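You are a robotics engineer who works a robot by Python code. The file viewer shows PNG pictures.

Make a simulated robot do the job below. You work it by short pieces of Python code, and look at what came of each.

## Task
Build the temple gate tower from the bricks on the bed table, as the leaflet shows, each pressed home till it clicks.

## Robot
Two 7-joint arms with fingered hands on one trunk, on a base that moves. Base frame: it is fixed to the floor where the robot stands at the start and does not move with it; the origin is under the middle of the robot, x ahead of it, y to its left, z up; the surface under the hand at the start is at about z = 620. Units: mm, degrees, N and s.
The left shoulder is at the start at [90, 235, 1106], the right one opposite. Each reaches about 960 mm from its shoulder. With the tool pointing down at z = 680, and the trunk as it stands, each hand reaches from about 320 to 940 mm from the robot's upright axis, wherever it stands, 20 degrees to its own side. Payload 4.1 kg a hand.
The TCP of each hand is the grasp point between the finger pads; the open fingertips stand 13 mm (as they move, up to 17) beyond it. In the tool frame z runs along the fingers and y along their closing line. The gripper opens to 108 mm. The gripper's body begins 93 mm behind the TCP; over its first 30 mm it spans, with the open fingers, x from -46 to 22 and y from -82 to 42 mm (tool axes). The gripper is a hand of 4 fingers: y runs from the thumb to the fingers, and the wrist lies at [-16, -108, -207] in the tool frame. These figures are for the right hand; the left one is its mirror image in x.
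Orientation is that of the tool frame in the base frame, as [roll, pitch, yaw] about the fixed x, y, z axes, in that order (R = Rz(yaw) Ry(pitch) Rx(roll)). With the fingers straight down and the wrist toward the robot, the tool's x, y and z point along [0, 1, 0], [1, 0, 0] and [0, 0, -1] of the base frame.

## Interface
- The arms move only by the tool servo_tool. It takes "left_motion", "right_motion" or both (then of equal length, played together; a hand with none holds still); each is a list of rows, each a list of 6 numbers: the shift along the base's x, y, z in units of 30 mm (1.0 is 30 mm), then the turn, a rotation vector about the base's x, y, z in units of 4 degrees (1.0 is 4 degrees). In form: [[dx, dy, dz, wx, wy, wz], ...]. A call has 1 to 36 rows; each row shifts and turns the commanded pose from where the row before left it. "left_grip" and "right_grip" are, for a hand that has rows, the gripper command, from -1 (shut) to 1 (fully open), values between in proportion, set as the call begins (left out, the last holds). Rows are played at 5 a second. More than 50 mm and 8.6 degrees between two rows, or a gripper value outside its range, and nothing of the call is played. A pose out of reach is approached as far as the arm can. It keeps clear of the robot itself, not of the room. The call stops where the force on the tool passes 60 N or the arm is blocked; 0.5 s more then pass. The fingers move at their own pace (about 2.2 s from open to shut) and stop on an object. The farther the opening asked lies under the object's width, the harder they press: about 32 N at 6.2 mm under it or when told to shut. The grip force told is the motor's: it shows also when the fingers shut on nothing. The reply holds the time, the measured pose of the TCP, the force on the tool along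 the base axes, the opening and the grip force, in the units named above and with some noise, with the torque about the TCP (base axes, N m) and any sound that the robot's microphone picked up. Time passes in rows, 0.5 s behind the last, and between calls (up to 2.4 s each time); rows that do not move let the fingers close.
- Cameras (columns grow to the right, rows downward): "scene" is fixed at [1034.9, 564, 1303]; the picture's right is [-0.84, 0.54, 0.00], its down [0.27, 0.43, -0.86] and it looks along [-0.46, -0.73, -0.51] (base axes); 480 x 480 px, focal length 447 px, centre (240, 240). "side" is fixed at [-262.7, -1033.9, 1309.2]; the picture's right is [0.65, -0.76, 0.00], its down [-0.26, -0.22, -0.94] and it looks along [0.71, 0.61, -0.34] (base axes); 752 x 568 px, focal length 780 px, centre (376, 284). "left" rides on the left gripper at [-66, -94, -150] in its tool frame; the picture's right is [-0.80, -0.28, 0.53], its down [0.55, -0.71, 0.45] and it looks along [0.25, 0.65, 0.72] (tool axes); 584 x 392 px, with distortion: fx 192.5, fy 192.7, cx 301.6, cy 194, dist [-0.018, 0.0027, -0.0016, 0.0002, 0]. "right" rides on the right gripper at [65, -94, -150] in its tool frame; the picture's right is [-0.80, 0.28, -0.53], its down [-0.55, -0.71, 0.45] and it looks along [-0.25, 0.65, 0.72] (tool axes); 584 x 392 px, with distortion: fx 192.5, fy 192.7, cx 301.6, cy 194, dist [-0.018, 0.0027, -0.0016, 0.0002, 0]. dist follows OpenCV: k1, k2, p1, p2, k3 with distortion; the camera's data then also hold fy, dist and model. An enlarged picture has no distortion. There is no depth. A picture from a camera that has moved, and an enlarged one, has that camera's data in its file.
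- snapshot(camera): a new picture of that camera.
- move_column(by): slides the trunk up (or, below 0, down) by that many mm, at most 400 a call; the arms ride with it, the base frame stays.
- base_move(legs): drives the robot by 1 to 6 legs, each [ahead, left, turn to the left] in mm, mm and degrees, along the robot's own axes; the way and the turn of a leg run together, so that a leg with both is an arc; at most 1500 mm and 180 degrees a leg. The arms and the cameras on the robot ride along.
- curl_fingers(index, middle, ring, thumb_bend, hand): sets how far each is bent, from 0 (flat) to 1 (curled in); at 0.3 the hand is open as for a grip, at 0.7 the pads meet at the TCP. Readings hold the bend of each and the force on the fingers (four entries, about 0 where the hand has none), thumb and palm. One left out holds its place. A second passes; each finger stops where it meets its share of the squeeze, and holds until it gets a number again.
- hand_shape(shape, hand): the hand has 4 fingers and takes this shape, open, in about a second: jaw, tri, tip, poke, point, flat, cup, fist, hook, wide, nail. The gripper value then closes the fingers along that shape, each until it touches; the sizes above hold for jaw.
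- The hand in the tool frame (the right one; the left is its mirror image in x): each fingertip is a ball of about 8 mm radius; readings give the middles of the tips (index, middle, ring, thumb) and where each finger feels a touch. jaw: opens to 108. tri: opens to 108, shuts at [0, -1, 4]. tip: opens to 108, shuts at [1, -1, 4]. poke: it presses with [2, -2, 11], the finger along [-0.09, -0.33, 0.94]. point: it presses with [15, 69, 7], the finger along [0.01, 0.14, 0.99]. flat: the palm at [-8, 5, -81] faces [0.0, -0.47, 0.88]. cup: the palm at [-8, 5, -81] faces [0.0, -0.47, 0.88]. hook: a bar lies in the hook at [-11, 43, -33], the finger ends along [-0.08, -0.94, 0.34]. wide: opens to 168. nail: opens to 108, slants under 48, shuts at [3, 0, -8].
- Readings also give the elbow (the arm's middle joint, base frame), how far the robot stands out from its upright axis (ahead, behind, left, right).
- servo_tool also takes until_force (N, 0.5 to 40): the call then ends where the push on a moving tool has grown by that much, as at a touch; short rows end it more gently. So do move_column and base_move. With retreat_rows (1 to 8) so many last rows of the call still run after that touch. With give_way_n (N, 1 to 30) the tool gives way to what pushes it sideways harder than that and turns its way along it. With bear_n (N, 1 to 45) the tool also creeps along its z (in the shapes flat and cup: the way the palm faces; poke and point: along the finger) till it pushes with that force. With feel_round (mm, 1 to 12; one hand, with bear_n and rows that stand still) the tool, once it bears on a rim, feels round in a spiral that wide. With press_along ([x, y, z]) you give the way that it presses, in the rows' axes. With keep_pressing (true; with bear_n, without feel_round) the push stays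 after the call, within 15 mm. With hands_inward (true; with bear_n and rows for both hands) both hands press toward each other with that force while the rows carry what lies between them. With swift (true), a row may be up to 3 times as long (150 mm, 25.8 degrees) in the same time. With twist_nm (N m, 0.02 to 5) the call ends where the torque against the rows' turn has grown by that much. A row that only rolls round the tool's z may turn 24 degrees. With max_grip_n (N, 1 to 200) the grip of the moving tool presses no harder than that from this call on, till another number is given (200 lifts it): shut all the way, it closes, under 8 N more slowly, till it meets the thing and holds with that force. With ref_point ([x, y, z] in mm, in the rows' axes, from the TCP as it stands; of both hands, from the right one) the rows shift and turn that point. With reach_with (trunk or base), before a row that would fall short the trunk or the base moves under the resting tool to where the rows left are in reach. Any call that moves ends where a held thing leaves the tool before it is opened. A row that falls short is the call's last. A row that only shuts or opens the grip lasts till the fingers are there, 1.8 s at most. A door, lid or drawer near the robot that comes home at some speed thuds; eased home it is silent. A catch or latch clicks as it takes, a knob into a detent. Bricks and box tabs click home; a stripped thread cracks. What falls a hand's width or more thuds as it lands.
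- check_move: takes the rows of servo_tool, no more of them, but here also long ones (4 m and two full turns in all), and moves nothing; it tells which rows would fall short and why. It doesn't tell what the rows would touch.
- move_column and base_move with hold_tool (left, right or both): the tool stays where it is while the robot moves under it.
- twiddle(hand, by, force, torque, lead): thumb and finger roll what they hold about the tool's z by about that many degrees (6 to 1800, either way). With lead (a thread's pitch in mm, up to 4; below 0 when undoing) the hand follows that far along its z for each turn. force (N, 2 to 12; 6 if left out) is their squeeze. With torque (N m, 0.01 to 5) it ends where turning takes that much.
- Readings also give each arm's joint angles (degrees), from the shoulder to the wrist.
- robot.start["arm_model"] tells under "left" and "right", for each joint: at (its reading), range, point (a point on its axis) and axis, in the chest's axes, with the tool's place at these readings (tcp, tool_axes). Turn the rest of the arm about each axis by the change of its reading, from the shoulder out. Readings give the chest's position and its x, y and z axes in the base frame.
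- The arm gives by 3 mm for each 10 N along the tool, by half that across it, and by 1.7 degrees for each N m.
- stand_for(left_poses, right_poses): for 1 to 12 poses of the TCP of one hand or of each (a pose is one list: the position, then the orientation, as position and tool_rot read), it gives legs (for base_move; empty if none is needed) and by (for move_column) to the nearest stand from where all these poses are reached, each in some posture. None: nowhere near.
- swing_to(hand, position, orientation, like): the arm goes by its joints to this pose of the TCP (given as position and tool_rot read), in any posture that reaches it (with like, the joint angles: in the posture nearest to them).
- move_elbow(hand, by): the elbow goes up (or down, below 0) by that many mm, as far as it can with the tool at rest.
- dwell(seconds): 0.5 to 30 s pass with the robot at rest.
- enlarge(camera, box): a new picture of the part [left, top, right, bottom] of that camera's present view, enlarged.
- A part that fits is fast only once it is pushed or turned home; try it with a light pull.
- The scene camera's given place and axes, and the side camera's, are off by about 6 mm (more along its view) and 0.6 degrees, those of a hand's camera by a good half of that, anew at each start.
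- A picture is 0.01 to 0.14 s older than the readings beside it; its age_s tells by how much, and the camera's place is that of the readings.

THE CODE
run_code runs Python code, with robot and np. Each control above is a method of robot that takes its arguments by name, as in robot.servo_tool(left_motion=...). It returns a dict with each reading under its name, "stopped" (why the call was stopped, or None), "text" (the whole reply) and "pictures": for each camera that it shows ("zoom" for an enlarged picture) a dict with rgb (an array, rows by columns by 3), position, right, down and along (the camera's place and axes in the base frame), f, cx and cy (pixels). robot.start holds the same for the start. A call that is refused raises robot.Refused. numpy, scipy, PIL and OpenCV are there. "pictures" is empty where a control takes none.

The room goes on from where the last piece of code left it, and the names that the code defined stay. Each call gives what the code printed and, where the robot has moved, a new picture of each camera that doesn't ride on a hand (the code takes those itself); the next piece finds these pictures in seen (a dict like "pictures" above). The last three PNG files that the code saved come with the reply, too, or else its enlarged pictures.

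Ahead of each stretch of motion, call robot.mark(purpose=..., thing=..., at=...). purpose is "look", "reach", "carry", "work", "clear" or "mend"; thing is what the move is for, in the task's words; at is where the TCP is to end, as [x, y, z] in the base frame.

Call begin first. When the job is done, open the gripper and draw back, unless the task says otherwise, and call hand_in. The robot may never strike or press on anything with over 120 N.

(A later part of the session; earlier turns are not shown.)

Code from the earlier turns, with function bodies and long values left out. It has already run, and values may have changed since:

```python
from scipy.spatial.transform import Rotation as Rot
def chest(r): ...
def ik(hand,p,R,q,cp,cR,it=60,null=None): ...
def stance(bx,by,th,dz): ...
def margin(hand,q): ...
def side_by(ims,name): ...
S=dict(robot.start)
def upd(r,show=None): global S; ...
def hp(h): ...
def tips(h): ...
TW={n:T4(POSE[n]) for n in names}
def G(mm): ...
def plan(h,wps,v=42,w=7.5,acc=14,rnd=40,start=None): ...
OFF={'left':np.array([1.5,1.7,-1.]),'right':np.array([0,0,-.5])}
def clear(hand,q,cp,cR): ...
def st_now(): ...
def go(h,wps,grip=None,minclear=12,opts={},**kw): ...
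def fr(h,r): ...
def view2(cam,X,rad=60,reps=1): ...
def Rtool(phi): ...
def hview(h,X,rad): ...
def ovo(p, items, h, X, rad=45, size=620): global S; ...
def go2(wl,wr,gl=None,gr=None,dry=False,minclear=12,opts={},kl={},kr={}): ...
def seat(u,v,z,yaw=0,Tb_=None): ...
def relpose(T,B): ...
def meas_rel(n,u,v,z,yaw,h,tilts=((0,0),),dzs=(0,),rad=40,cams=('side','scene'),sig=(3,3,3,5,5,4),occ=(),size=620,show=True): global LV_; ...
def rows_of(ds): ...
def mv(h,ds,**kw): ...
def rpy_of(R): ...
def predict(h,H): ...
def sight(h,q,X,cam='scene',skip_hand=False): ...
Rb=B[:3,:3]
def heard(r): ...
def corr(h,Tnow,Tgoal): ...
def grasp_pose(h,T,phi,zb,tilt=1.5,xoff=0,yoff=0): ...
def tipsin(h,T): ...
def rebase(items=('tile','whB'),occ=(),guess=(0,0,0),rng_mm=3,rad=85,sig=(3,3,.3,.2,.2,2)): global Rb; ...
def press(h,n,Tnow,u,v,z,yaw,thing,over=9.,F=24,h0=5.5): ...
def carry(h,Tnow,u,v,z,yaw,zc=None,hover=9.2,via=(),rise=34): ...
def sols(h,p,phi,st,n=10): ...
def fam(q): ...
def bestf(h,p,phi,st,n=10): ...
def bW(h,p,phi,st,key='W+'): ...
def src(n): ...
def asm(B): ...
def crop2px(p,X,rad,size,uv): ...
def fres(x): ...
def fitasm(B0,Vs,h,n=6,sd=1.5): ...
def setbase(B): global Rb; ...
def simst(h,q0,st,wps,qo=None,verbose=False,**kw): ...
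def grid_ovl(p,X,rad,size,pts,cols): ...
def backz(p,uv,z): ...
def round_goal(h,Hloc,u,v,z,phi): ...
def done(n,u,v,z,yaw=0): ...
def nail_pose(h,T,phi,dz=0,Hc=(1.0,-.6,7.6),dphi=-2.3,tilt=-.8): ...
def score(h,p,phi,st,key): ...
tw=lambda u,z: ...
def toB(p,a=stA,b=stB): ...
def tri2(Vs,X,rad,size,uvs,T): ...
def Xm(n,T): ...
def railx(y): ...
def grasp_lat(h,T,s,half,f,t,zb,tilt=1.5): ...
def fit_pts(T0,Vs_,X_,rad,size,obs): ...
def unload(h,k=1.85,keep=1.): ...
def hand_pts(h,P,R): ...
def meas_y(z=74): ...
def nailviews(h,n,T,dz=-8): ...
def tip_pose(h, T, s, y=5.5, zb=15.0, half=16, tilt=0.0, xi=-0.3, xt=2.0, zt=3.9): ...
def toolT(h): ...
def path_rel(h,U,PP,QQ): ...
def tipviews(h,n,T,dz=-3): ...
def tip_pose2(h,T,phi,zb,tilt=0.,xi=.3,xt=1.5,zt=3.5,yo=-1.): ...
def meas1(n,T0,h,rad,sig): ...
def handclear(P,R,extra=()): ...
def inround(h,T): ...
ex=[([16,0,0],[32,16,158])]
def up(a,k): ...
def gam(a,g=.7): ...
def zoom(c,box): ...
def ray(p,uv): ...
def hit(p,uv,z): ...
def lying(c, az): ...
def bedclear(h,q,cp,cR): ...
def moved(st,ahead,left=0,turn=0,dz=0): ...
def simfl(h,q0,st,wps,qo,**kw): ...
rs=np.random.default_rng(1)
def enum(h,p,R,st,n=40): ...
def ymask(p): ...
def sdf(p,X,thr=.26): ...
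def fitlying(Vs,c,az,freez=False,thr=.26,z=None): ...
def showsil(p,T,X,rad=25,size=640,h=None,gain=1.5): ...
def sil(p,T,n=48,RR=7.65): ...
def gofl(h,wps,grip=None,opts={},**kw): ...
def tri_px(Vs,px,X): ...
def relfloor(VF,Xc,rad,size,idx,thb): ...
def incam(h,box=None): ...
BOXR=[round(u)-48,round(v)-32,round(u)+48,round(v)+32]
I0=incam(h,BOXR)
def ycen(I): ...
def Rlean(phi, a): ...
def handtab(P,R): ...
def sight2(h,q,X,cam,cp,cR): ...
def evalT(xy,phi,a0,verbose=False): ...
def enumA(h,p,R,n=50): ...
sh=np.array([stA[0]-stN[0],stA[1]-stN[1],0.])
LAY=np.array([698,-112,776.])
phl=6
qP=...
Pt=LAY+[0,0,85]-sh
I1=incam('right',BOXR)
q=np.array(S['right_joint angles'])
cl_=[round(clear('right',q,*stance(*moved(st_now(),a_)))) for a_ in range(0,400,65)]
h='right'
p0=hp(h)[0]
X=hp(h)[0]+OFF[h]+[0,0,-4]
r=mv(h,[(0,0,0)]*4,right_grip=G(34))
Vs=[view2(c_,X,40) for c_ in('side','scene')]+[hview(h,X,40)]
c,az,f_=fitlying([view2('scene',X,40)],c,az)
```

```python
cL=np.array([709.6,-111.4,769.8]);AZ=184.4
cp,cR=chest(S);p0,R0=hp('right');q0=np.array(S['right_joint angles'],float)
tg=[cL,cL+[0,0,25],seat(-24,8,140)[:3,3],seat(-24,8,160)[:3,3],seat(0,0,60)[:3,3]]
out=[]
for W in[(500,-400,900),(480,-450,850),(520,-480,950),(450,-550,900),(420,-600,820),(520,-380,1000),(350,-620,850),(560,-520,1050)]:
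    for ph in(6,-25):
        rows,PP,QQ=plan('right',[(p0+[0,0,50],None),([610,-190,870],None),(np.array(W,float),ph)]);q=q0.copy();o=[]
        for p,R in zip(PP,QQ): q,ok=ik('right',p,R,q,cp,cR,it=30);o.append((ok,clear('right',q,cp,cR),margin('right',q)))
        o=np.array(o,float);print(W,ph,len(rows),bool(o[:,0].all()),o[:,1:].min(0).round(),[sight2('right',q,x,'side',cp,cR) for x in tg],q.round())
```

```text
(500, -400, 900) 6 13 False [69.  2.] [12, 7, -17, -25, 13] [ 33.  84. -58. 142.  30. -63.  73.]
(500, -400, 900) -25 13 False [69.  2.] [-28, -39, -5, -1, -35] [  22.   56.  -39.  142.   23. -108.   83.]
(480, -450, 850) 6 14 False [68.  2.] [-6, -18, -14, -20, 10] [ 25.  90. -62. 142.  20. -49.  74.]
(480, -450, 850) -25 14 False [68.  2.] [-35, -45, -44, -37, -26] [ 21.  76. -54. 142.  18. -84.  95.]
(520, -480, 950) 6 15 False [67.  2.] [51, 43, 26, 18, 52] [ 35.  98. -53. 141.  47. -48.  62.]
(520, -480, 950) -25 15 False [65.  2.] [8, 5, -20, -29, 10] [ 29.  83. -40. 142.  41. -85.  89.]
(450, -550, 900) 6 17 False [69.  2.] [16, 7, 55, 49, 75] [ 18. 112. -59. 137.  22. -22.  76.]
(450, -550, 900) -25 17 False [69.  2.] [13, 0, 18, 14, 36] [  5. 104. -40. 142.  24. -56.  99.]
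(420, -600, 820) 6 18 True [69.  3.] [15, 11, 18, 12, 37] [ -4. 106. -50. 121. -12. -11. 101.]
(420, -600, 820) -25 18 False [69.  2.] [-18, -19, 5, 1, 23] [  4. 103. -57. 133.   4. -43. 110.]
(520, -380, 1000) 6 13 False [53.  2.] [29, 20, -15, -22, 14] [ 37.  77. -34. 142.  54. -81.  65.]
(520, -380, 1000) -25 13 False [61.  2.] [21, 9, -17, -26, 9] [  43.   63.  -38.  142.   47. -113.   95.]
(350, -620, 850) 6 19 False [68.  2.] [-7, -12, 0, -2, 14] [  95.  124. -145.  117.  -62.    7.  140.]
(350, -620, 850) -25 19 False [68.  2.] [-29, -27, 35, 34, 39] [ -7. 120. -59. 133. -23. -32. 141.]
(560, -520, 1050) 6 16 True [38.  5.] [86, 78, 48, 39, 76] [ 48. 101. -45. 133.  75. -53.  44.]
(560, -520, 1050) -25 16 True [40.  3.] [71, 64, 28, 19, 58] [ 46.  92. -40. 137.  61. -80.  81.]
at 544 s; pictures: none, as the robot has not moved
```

```python
out=[]
for i in range(140):
    W=np.array([rs.uniform(440,580),rs.uniform(-720,-330),rs.uniform(810,1100)]);ph=rs.uniform(-10,50)
    mid=np.array([rs.uniform(570,630),-215,rs.uniform(830,880)])
    rows,PP,QQ=plan('right',[(p0+[0,0,45],None),(mid,None),(W,ph)],v=48);q=q0.copy();o=[]
    for p,R in zip(PP[::2].tolist()+[PP[-1]],list(QQ[::2])+[QQ[-1]]):
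        q,ok=ik('right',np.array(p),R,q,cp,cR,it=25);o.append((ok,clear('right',q,cp,cR),margin('right',q)))
        if not ok: break
    o=np.array(o,float)
    if o[:,0].all(): out.append((min(sight2('right',q,x,'side',cp,cR) for x in tg),int(o[:,1].min()),int(o[:,2].min()),W.round().tolist(),round(ph),mid.round().tolist(),q.round().tolist()))
for x in sorted([x for x in out if x[1]>40 and x[2]>=5],reverse=True)[:14]: print(x)
```

```text
(74, 47, 5, [459.0, -650.0, 1035.0], 34, [629.0, -215.0, 833.0], [52.0, 118.0, -60.0, 115.0, 135.0, -45.0, -42.0])
(69, 49, 7, [485.0, -675.0, 992.0], 16, [627.0, -215.0, 849.0], [42.0, 116.0, -59.0, 118.0, 115.0, -31.0, -14.0])
(64, 48, 6, [520.0, -644.0, 1049.0], 25, [605.0, -215.0, 840.0], [52.0, 111.0, -55.0, 114.0, 119.0, -45.0, -18.0])
(64, 47, 7, [508.0, -696.0, 982.0], -9, [622.0, -215.0, 847.0], [32.0, 114.0, -55.0, 121.0, 74.0, -28.0, 42.0])
(52, 47, 8, [523.0, -634.0, 965.0], 14, [618.0, -215.0, 834.0], [43.0, 109.0, -61.0, 122.0, 91.0, -29.0, 10.0])
(51, 52, 6, [536.0, -513.0, 1025.0], 44, [597.0, -215.0, 832.0], [61.0, 102.0, -59.0, 125.0, 113.0, -46.0, -17.0])
(51, 43, 5, [531.0, -694.0, 975.0], 20, [570.0, -215.0, 840.0], [49.0, 107.0, -62.0, 107.0, 117.0, -37.0, -22.0])
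(48, 56, 7, [527.0, -537.0, 987.0], 47, [604.0, -215.0, 840.0], [58.0, 103.0, -63.0, 122.0, 117.0, -43.0, -29.0])
(45, 43, 11, [497.0, -679.0, 912.0], 31, [627.0, -215.0, 845.0], [47.0, 106.0, -69.0, 107.0, 128.0, -34.0, -44.0])
(43, 69, 9, [493.0, -596.0, 900.0], 48, [599.0, -215.0, 833.0], [57.0, 103.0, -77.0, 115.0, 127.0, -36.0, -51.0])
(41, 63, 6, [527.0, -470.0, 969.0], 47, [611.0, -215.0, 833.0], [59.0, 99.0, -66.0, 131.0, 101.0, -38.0, -11.0])
(41, 45, 8, [560.0, -465.0, 990.0], 48, [590.0, -215.0, 834.0], [63.0, 94.0, -64.0, 126.0, 104.0, -44.0, -13.0])
(39, 64, 7, [509.0, -615.0, 907.0], 11, [606.0, -215.0, 849.0], [33.0, 107.0, -63.0, 125.0, 64.0, -22.0, 34.0])
(33, 51, 9, [525.0, -540.0, 917.0], 32, [626.0, -215.0, 873.0], [45.0, 101.0, -64.0, 128.0, 86.0, -29.0, 3.0])
at 544 s; pictures: none, as the robot has not moved
```

```python
h='right'
robot.mark(purpose='clear',thing='round yellow brick',at=[495.,-600.,905.])
r=mv(h,[(0,0,.6),(0,0,0),(0,0,0),(0,0,5),(0,0,12),(0,0,14)],right_grip=G(48),max_grip_n=200);fr(h,r)
Vs=[view2(c_,cL,30) for c_ in('side','scene')]
cL,AZ,f_=fitlying(Vs[1:],cL,AZ);print(cL,AZ,f_)
side_by([showsil(p_,lying(cL,AZ),cL) for p_ in Vs],'a.png')
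cpA,cRA=chest(S);qL0=np.array(S['left_joint angles'],float)
phi=AZ+90-360;print(phi)
ax=np.array([np.cos(np.radians(AZ)),np.sin(np.radians(AZ)),0])
PIN=cL+ax*(13.5-9.6)   # pinch point on the axis
def lean_pose(Pball,phi,a,hb=(-.3,-.5,3.4)):
    R=Rlean(phi,a);return np.array(Pball)-R@np.array(hb)-OFF['left'],R
A0=-50
P0,R0_=lean_pose(np.r_[PIN[:2],762+9+16],phi,A0)
pl,Rl=hp('left')
wl=[([680,120,965],Rlean(-70,0)),([700,-40,930],Rlean(phi,-15)),(P0+[0,0,45],R0_),(P0,R0_)]
rows,PP,QQ=plan('left',wl);q=qL0.copy()
for p,R in zip(PP,QQ):
    q,ok=ik('left',p,R,q,cpA,cRA);print(p.round(),ok,q.round(),round(clear('left',q,cpA,cRA)),round(margin('left',q)),handclear(p,R,ex).min(),((p+OFF['left']-TW['base'][:3,3])@Rb).round())
```

```text
t 546.0 right p [700.0, -114.5, 807.3] rot [-179.8, -0.2, 95.7] F [-0.3, 0.7, 0.3] gap 48.6 gf 0.0 | stop: None | right joints allow a turn about the tool's z of: [110.0, -160.0]
   tips [[0.3, 32.0, 4.0], [-8.7, -4.6, -50.9], [-27.4, -6.9, -60.2], [-3.2, -31.8, 2.8]] ff [0.0, 0.0, 0.1, 0.0, 0.0, 0.0] touch None M [-0.01, 0.0, 0.01] bend [0.52, 0.93, 0.95, 0.52]
[ 710.53 -111.01  769.8 ] 186.99771144182523 0.06309977372905505
-83.00228855817477
[633. 266. 904.] True [ 16.  88. -24. 121.  93. -48. -15.] 180 23 104.0 [153.  68. 142.]
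[636. 257. 908.] True [ 18.  87. -24. 121.  93. -49. -15.] 176 23 97.0 [144.  63. 146.]
[643. 236. 917.] True [ 22.  84. -26. 122.  92. -52. -14.] 167 22 85.0 [125.  53. 154.]
[653. 203. 931.] True [ 29.  80. -28. 121.  91. -57. -13.] 158 23 76.0 [ 95.  36. 168.]
[665. 168. 945.] True [ 35.  75. -30. 120.  91. -62. -12.] 155 24 78.0 [ 63.  17. 183.]
[675. 132. 957.] True [ 41.  71. -32. 119.  91. -65. -12.] 158 25 91.0 [ 30.  -0. 195.]
[683.  95. 959.] True [ 44.  66. -35. 119.  87. -66. -11.] 157 25 101.0 [ -4. -15. 196.]
[688.  57. 951.] True [ 46.  62. -38. 120.  81. -66. -10.] 149 24 108.0 [-41. -28. 189.]
[693.  18. 943.] True [ 48.  57. -42. 120.  74. -66. -10.] 140 24 116.0 [-77. -41. 180.]
[697. -19. 934.] True [ 50.  52. -45. 119.  68. -66. -10.] 131 25 120.0 [-113.  -53.  171.]
[700. -45. 920.] True [ 50.  49. -48. 119.  59. -64. -10.] 115 25 120.0 [-139.  -61.  157.]
[701. -62. 902.] True [ 47.  46. -52. 121.  46. -63.  -8.] 96 23 113.0 [-155.  -65.  139.]
[701. -77. 882.] True [ 44.  43. -55. 120.  33. -62.  -7.] 78 24 105.0 [-169.  -69.  120.]
[702. -92. 863.] True [ 41.  39. -58. 119.  20. -60.  -7.] 67 25 103.0 [-183.  -72.  101.]
[ 702. -107.  844.] True [ 37.  35. -60. 116.   7. -58.  -7.] 66 28 108.0 [-198.  -76.   81.]
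[ 703. -113.  819.] True [ 34.  33. -61. 112.  -0. -54.  -7.] 65 32 105.0 [-204.  -78.   56.]
[ 703. -114.  798.] True [ 32.  32. -62. 109.  -2. -52.  -7.] 59 35 94.0 [-205.  -78.   35.]
[ 703. -114.  790.] True [ 32.  31. -62. 108.  -3. -51.  -7.] 58 36 90.0 [-205.  -78.   27.]
at 546 s; pictures: scene, side, a.png
```

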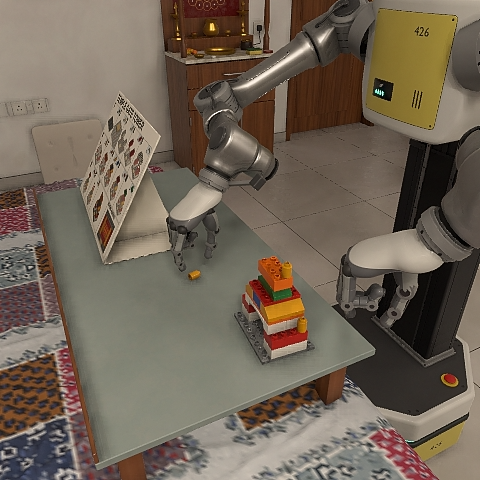

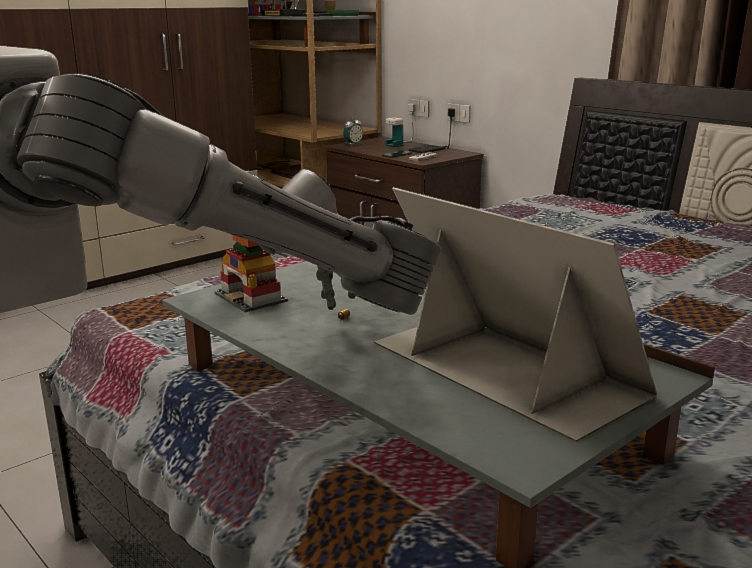

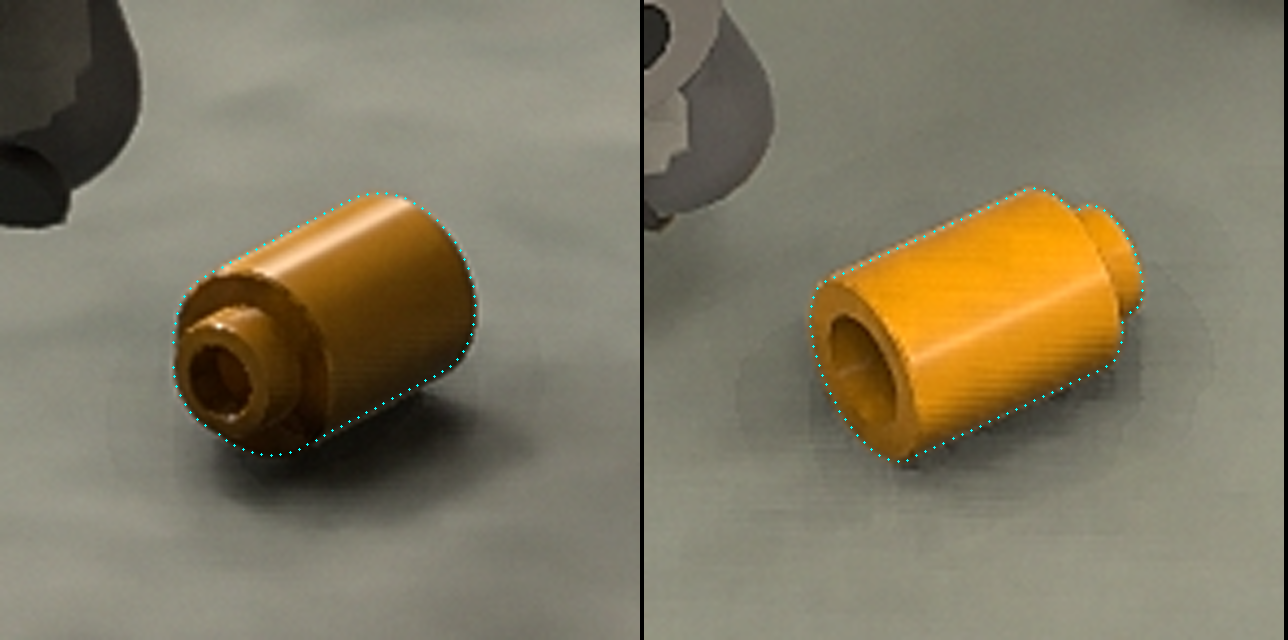

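```python
wl=[([678,135,975],Rlean(-68,0)),([700,-40,935],Rlean(phi,-15)),(P0+[0,0,45],R0_),(P0,R0_)]
wr=[([612,-215,840],None),([495,-600,905],45)]
robot.mark(purpose='mend',thing='round yellow brick',at=[float(a) for a in P0])
go2(wl,wr,dry=True)
r=go2(wl,wr,gl=None);h='left';fr(h,r)
X=PIN+[0,0,9]
Vs=[view2(c_,X,40) for c_ in('side','scene')]+[hview(h,X,40)]
side_by([gam(ovo(p_,[],h,X,36,640),.8) for p_ in Vs],'a.png')
```

```text
17 rows [('left', 58, True, 22, [32.0, 31.0, -62.0, 108.0, -3.0, -51.0, -7.0]), ('right', 55, True, 10, [51.0, 104.0, -71.0, 116.0, 124.0, -35.0, -46.0])] other 268
every row is in reach
left fingertips at the last pose, as now bent (base frame): [[708.0, -137.0, 788.0], [669.0, -114.0, 830.0], [673.0, -110.0, 850.0], [703.0, -90.0, 790.0]]
right fingertips at the last pose, as now bent (base frame): [[518.0, -577.0, 901.0], [499.0, -608.0, 956.0], [510.0, -623
17 rows [('left', 58, True, 22, [32.0, 31.0, -62.0, 108.0, -3.0, -51.0, -7.0]), ('right', 55, True, 10, [51.0, 104.0, -71.0, 116.0, 124.0, -35.0, -46.0])] other 268
t 550.5 left p [702.3, -115.4, 791.0] rot [180.0, -50.1, 7.1] F [-0.3, 0.0, 0.2] gap 30.8 gf 0.0 | stop: None | left joints allow a turn about the tool's z of: [250.0, -60.0] right joints allow a turn about the tool's z of: [10.0, -170.0]
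t 550.5 right p [497.0, -598.7, 904.7] rot [179.8, 0.1, 135.1] F [-0.1, 0.1, -0.4] gap 48.6 gf 0.1 | stop: None | left joints allow a turn about the tool's z of: [250.0, -60.0] right joints allow a turn about the tool's z of: [10.0, -170.0]
   err [ 0.4  1.8 -1. ] [-2.  -1.3  0.3] [31.1, 31.2, -61.2, 108.7, -3.5, -50.7, -7.6] [48.1, 104.3, -67.0, 117.3, 122.9, -34.7, -44.7]
   tips [[0.3, 23.0, 4.2], [9.2, -4.2, -50.7], [26.6, -8.0, -59.8], [2.6, -23.8, 3.2]] ff [0.1, 0.0, 0.1, 0.0, 0.1, 0.0] touch None M [-0.03, 0.0, 0.02] bend [0.58, 0.93, 0.95, 0.59]
at 551 s; pictures: scene, side, a.png
```

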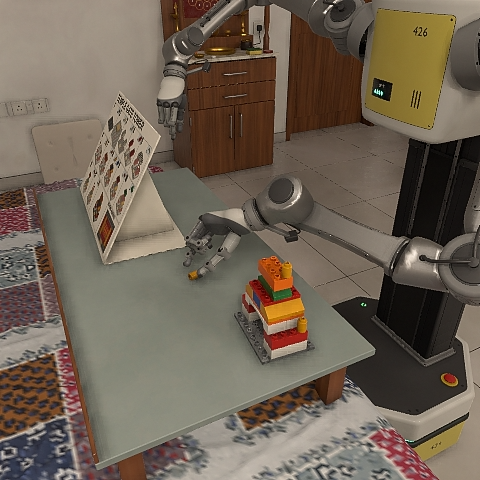

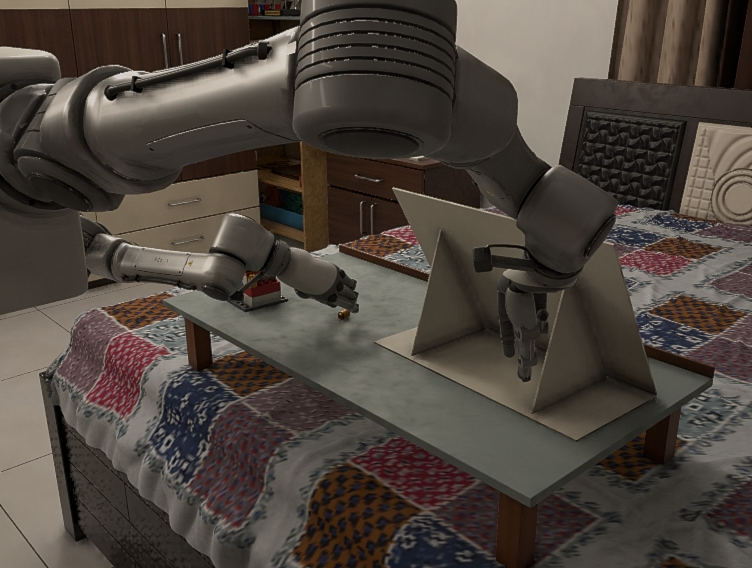

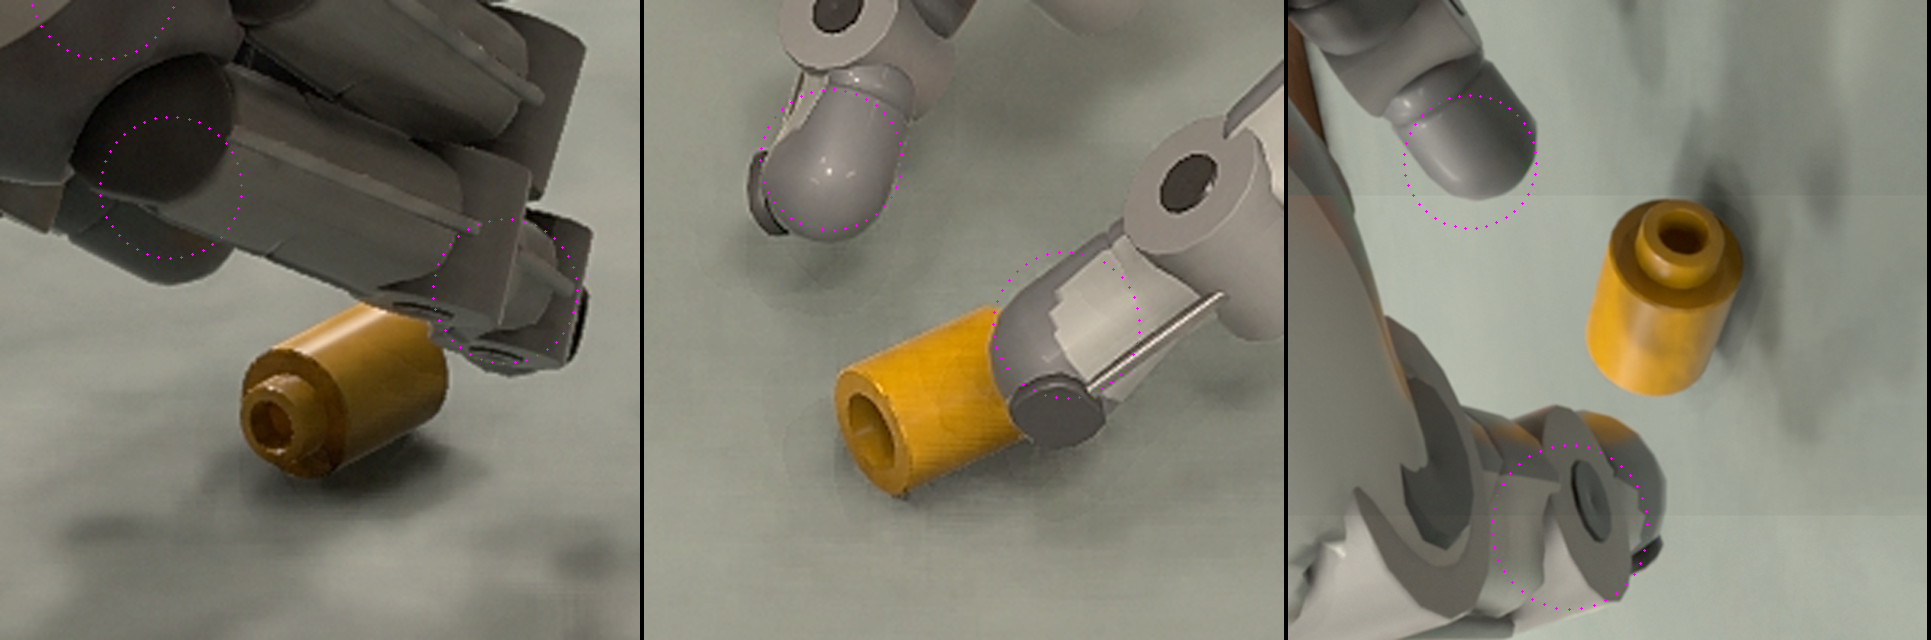

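```python
print(cL,AZ,PIN,OFF)
p,R=hp('left');print(p,R.round(3));print((tips('left')+OFF['left']).round(1)); print(S['left_fingertips'],S['left_finger_gap'],S['left_ft_force'])
X=cL+[0,0,8]
Vs=[view2('scene',X,45),view2('side',X,45),hview('left',X,45)]
Tl=lying(cL,AZ)
side_by([showsil(p_,Tl,X,42,620,h='left') for p_ in Vs],'a.png')
import PIL.Image as I
I.fromarray(robot.snapshot(camera='scene')['pictures']['scene']['rgb']).resize((960,960)).save('b.png')
I.fromarray(robot.snapshot(camera='left')['pictures']['left']['rgb']).resize((1168,784)).save('c.png')
```

```text
[ 710.53 -111.01  769.8 ] 186.99771144182523 [ 706.66 -111.49  769.8 ] {'left': array([ 1.6,  1.3, -0.6]), 'right': array([ 1.6,  1.3, -0.6])}
[ 702.3 -115.4  791. ] [[ 0.64  0.12  0.76]
 [ 0.08 -0.99  0.1 ]
 [ 0.77  0.   -0.64]]
[[ 710.1 -136.5  787.9]
 [ 670.6 -114.   830. ]
 [ 674.3 -109.7  849.2]
 [ 705.   -90.   790.3]]
[[0.3, 23.0, 4.2], [9.2, -4.2, -50.7], [26.6, -8.0, -59.8], [2.6, -23.8, 3.2]] 30.8 [-0.3, 0.0, 0.2]
at 551 s; pictures: a.png, b.png, c.png
```

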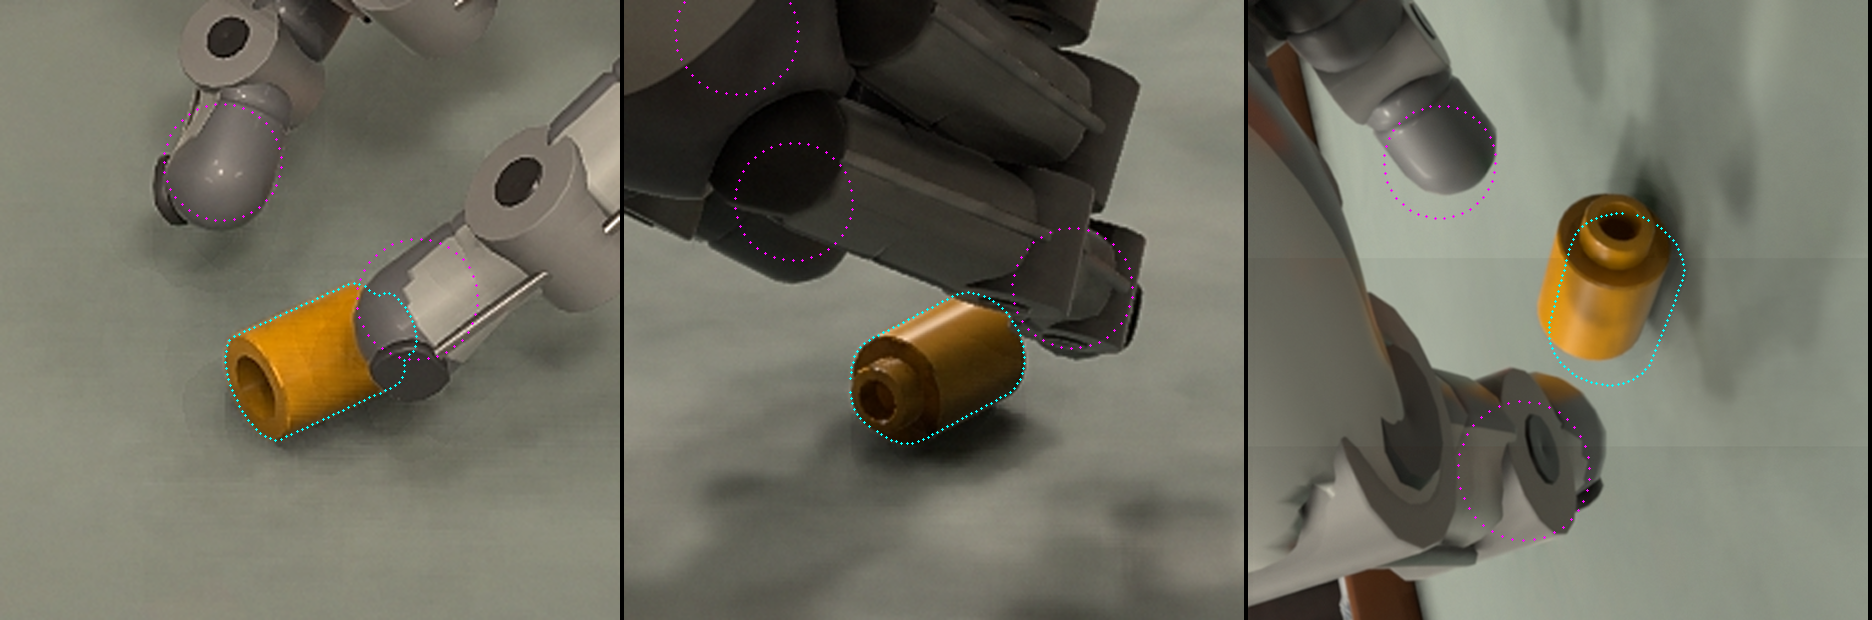

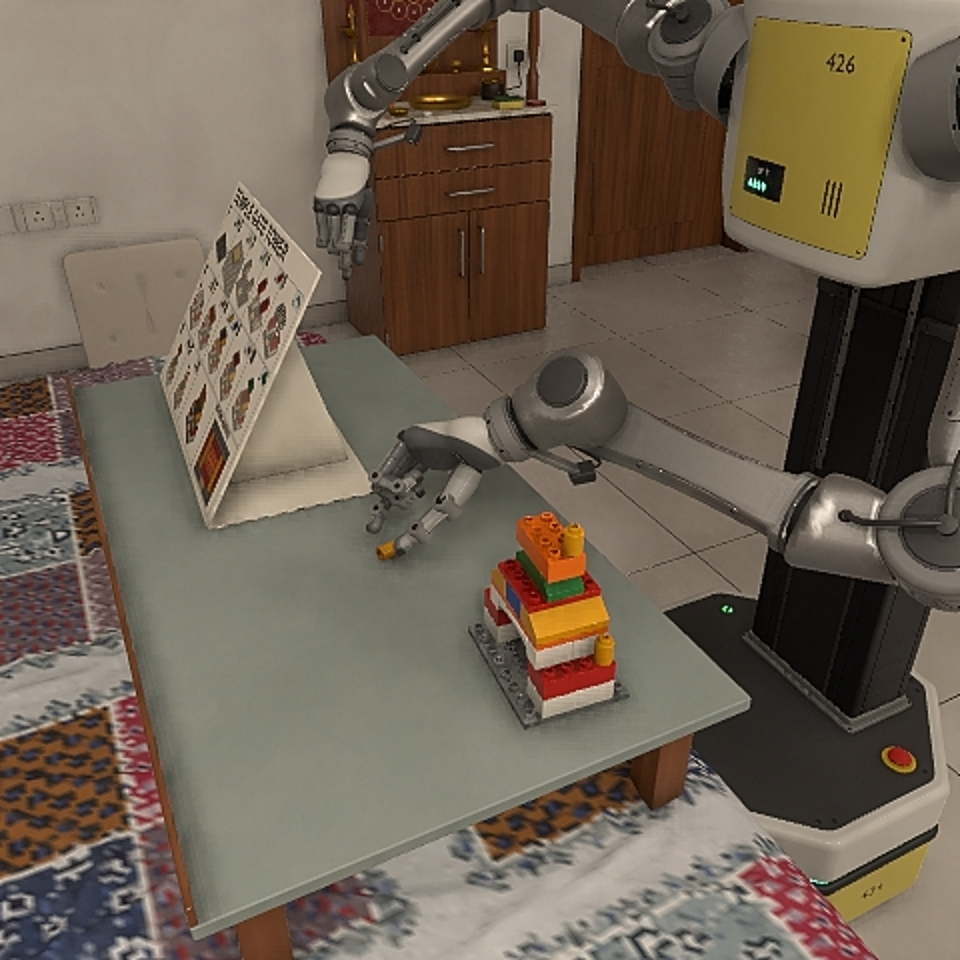

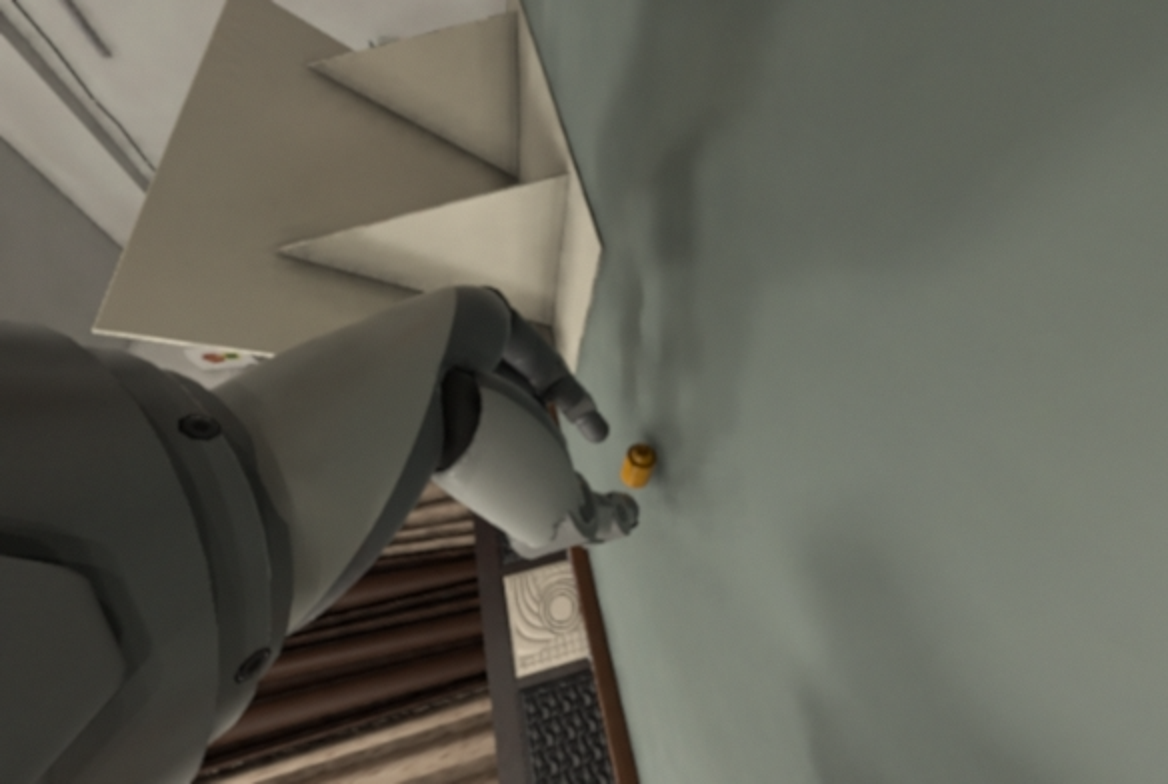

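```python
p,R=hp('left')
ax_=np.array([np.cos(np.radians(AZ)),np.sin(np.radians(AZ)),0])
Rn=Rot.from_rotvec(np.radians(3.)*ax_).as_matrix()@R
tp=np.array(S['left_fingertips']);mid=(tp[0]+tp[3])/2
print('tips new',(tp[[0,3]]@Rn.T).round(2))
Pg=PIN-Rn@np.array([.8,-.45,3.7])-OFF['left'];print(Pg,Pg-p)
d=Pg-p;rv=3.*ax_
rows=[(d[0],d[1],-8,*rv),(0,0,-5),(0,0,-2),(0,0,-1.5),(0,0,-1.2),(0,0,-1.),(0,0,-1.),(0,0,-.8)]
print(robot.check_move(left_motion=rows_of(rows))['text'])
robot.mark(purpose='mend',thing='round brick lying on its side: pinch it to stand it up',at=[float(a) for a in Pg])
r=mv('left',rows,until_force=2.5,max_grip_n=4.5);fr('left',r)
print((tips('left')+OFF['left']).round(1))
X=cL+[0,0,4]
Vs=[view2('scene',X,40),view2('side',X,40),hview('left',X,40)]
side_by([showsil(p_,Tl,X,36,620,h='left') for p_ in Vs],'a.png')
```

```text
tips new [[  6.24 -22.5   -1.26]
 [  1.15  24.09  -1.3 ]]
[ 701.77 -113.56  772.18] [ -0.53   1.84 -18.82]
every row is in reach
left fingertips at the last pose, as now bent (base frame): [[708.0, -135.0, 769.0], [668.0, -111.0, 809.0], [672.0, -105.0, 829.0], [703.0, -88.0, 768.0]]
t 552.3 left p [701.9, -113.0, 775.7] rot [175.4, -50.0, 10.5] F [0.6, -0.4, -0.2] gap 30.8 gf 0.0 | stop: stopped in row 6 (left hand): the force on the tool changed by as much as was asked; the commanded pose now lies on the row's line, as far along as the tool got | left joints allow a turn about the tool's z of: [250.0, -50.0] stopped in row 6 (left hand): the force on the tool changed by as much as was asked; the commanded pose now lies on the row's line, as far along as the tool got
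   tips [[0.3, 23.0, 4.2], [9.2, -4.2, -50.7], [26.6, -8.0, -59.8], [2.6, -23.8, 3.2]] ff [0.1, 0.0, 0.0, 0.0, 0.2, 0.0] touch [None, None, None, [-1.4, -27.5, 13.3]] M [-0.01, -0.04, 0.01] bend [0.58, 0.93, 0.95, 0.59]
[[ 709.7 -134.2  773.8]
 [ 670.  -109.5  814.4]
 [ 673.6 -104.3  833.4]
 [ 704.7  -87.6  773.8]]
at 552 s; pictures: scene, side, a.png
```

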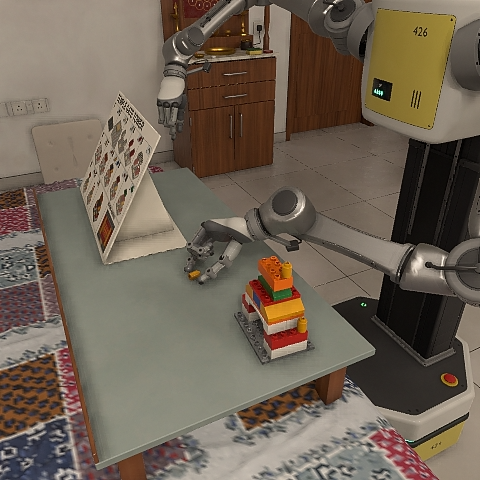

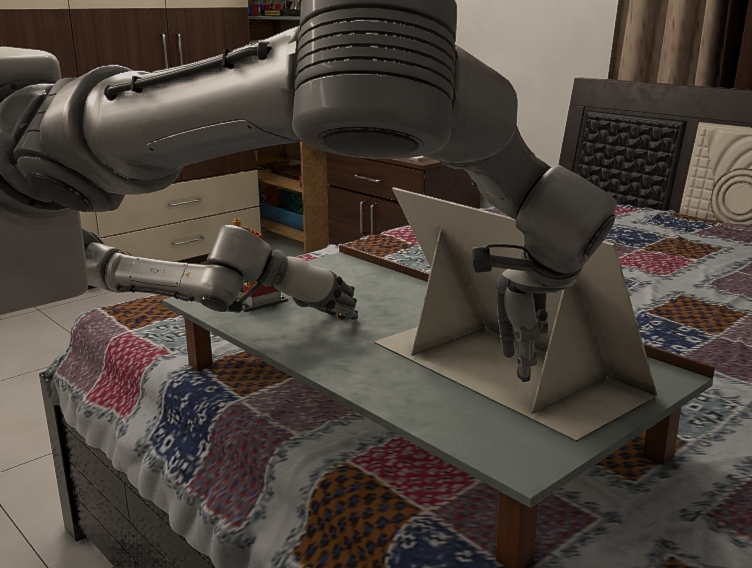

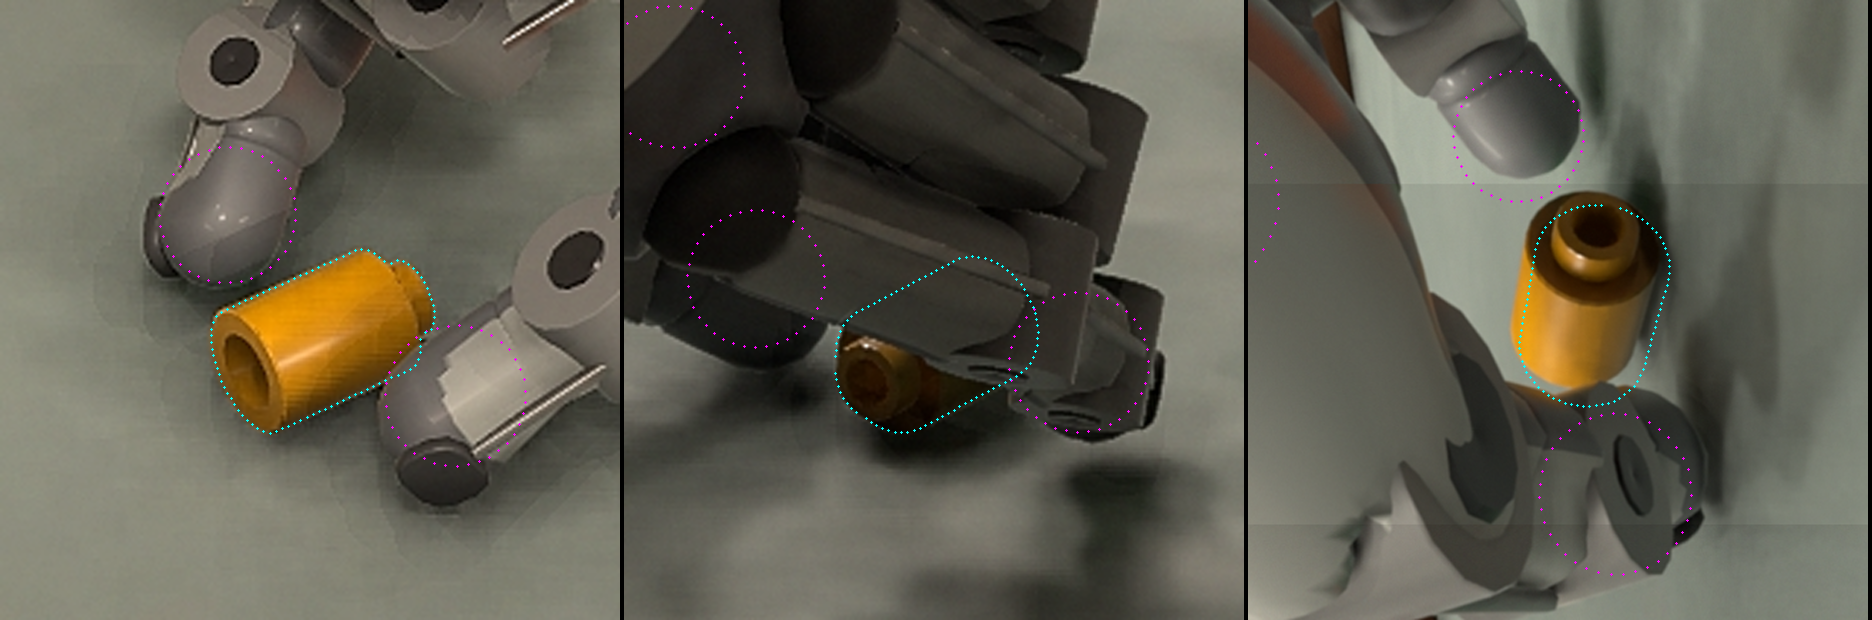

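```python
rv=-2.0*ax_
r=mv('left',[(0,0,-.4,*rv)]+[(0,0,0)]*7,left_grip=G(8),max_grip_n=4.5);fr('left',r)
print((tips('left')+OFF['left']).round(1))
Vs=[view2('scene',X,40),view2('side',X,40),hview('left',X,40)]
side_by([showsil(p_,Tl,X,30,620,h='left') for p_ in Vs],'a.png')
```

```text
t 553.9 left p [701.6, -112.9, 775.6] rot [178.2, -50.3, 8.3] F [-0.5, 1.1, 2.8] gap 12.5 gf 4.7 | stop: None | left joints allow a turn about the tool's z of: [250.0, -50.0]
   tips [[-0.7, 13.2, 4.5], [9.2, -2.9, -60.2], [26.8, -5.6, -68.6], [-0.5, -15.5, 3.6]] ff [4.1, 0.0, 0.0, 0.0, 6.0, 0.1] touch [[-1.4, 7.5, 4.4], None, None, [-2.4, -10.7, 6.1]] M [0.06, -0.01, 0.04] bend [0.66, 0.99, 1.0, 0.65]
[[ 707.8 -124.4  771.9]
 [ 662.6 -112.7  820.5]
 [ 667.  -109.1  839.3]
 [ 703.8  -96.   772. ]]
at 554 s; pictures: scene, side, a.png
```

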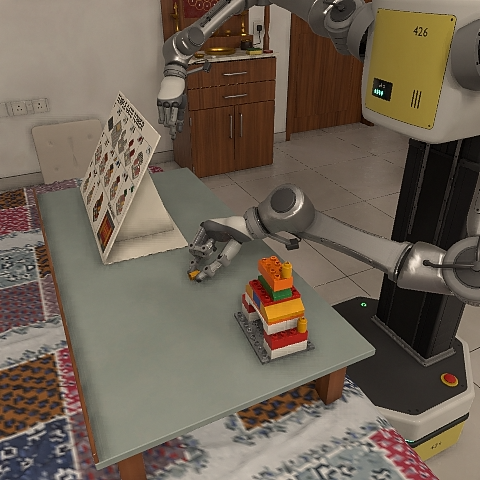

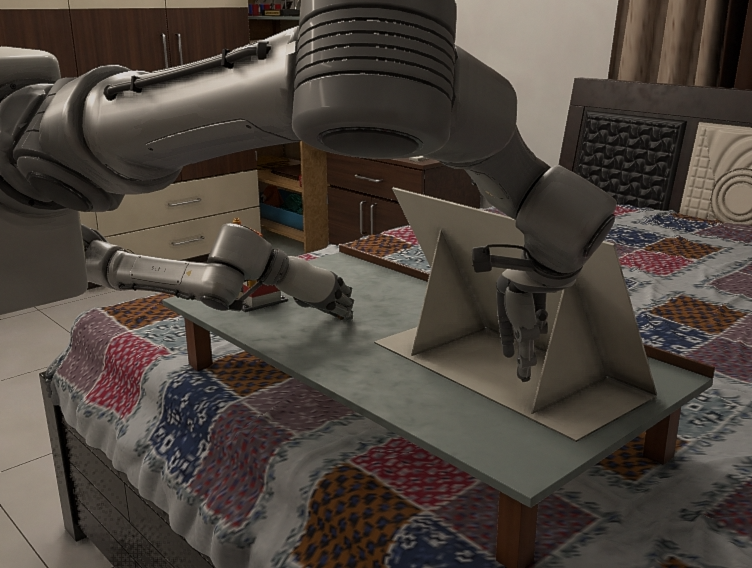

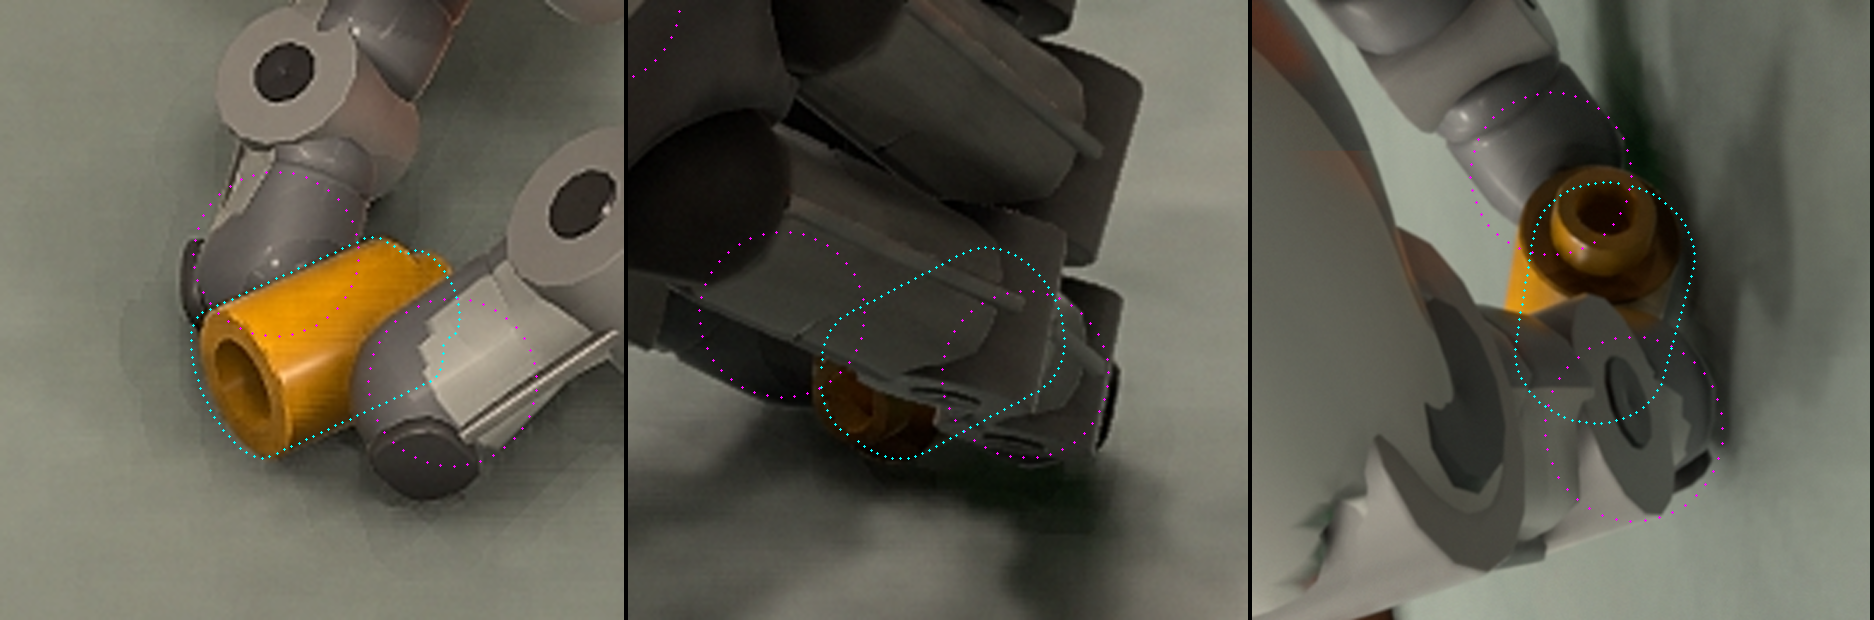

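```python
p0=hp('left')[0]
robot.mark(purpose='mend',thing='round brick: lift it and turn it upright',at=[float(a) for a in p0+[0,0,14]])
r=mv('left',[(0,0,2),(0,0,3),(0,0,5),(0,0,4)]);fr('left',r)
print((tips('left')+OFF['left']).round(1))
X=cL+[0,0,14]
Vs=[view2('scene',X,40),view2('side',X,40),hview('left',X,40)]
Tl=lying(cL+[0,0,12.5],AZ)
side_by([showsil(p_,Tl,X,30,620,h='left') for p_ in Vs],'a.png')
```

```text
t 555.6 left p [703.0, -112.8, 788.9] rot [178.1, -50.3, 8.4] F [-0.6, -0.1, -0.1] gap 10.9 gf 2.5 | stop: None | left joints allow a turn about the tool's z of: [250.0, -50.0]
   tips [[-0.7, 13.2, 4.5], [8.4, -3.4, -58.2], [27.4, -5.8, -66.5], [-0.5, -15.5, 3.6]] ff [3.1, 0.0, 0.0, 0.0, 2.9, 0.1] touch [[-0.2, 8.5, 5.2], None, None, [-1.5, -8.2, 4.1]] M [0.02, -0.02, 0.03] bend [0.65, 0.97, 0.99, 0.66]
[[ 709.2 -124.3  785.2]
 [ 664.9 -112.   831.8]
 [ 670.3 -108.5  851.7]
 [ 705.2  -95.9  785.3]]
at 556 s; pictures: scene, side, a.png
```

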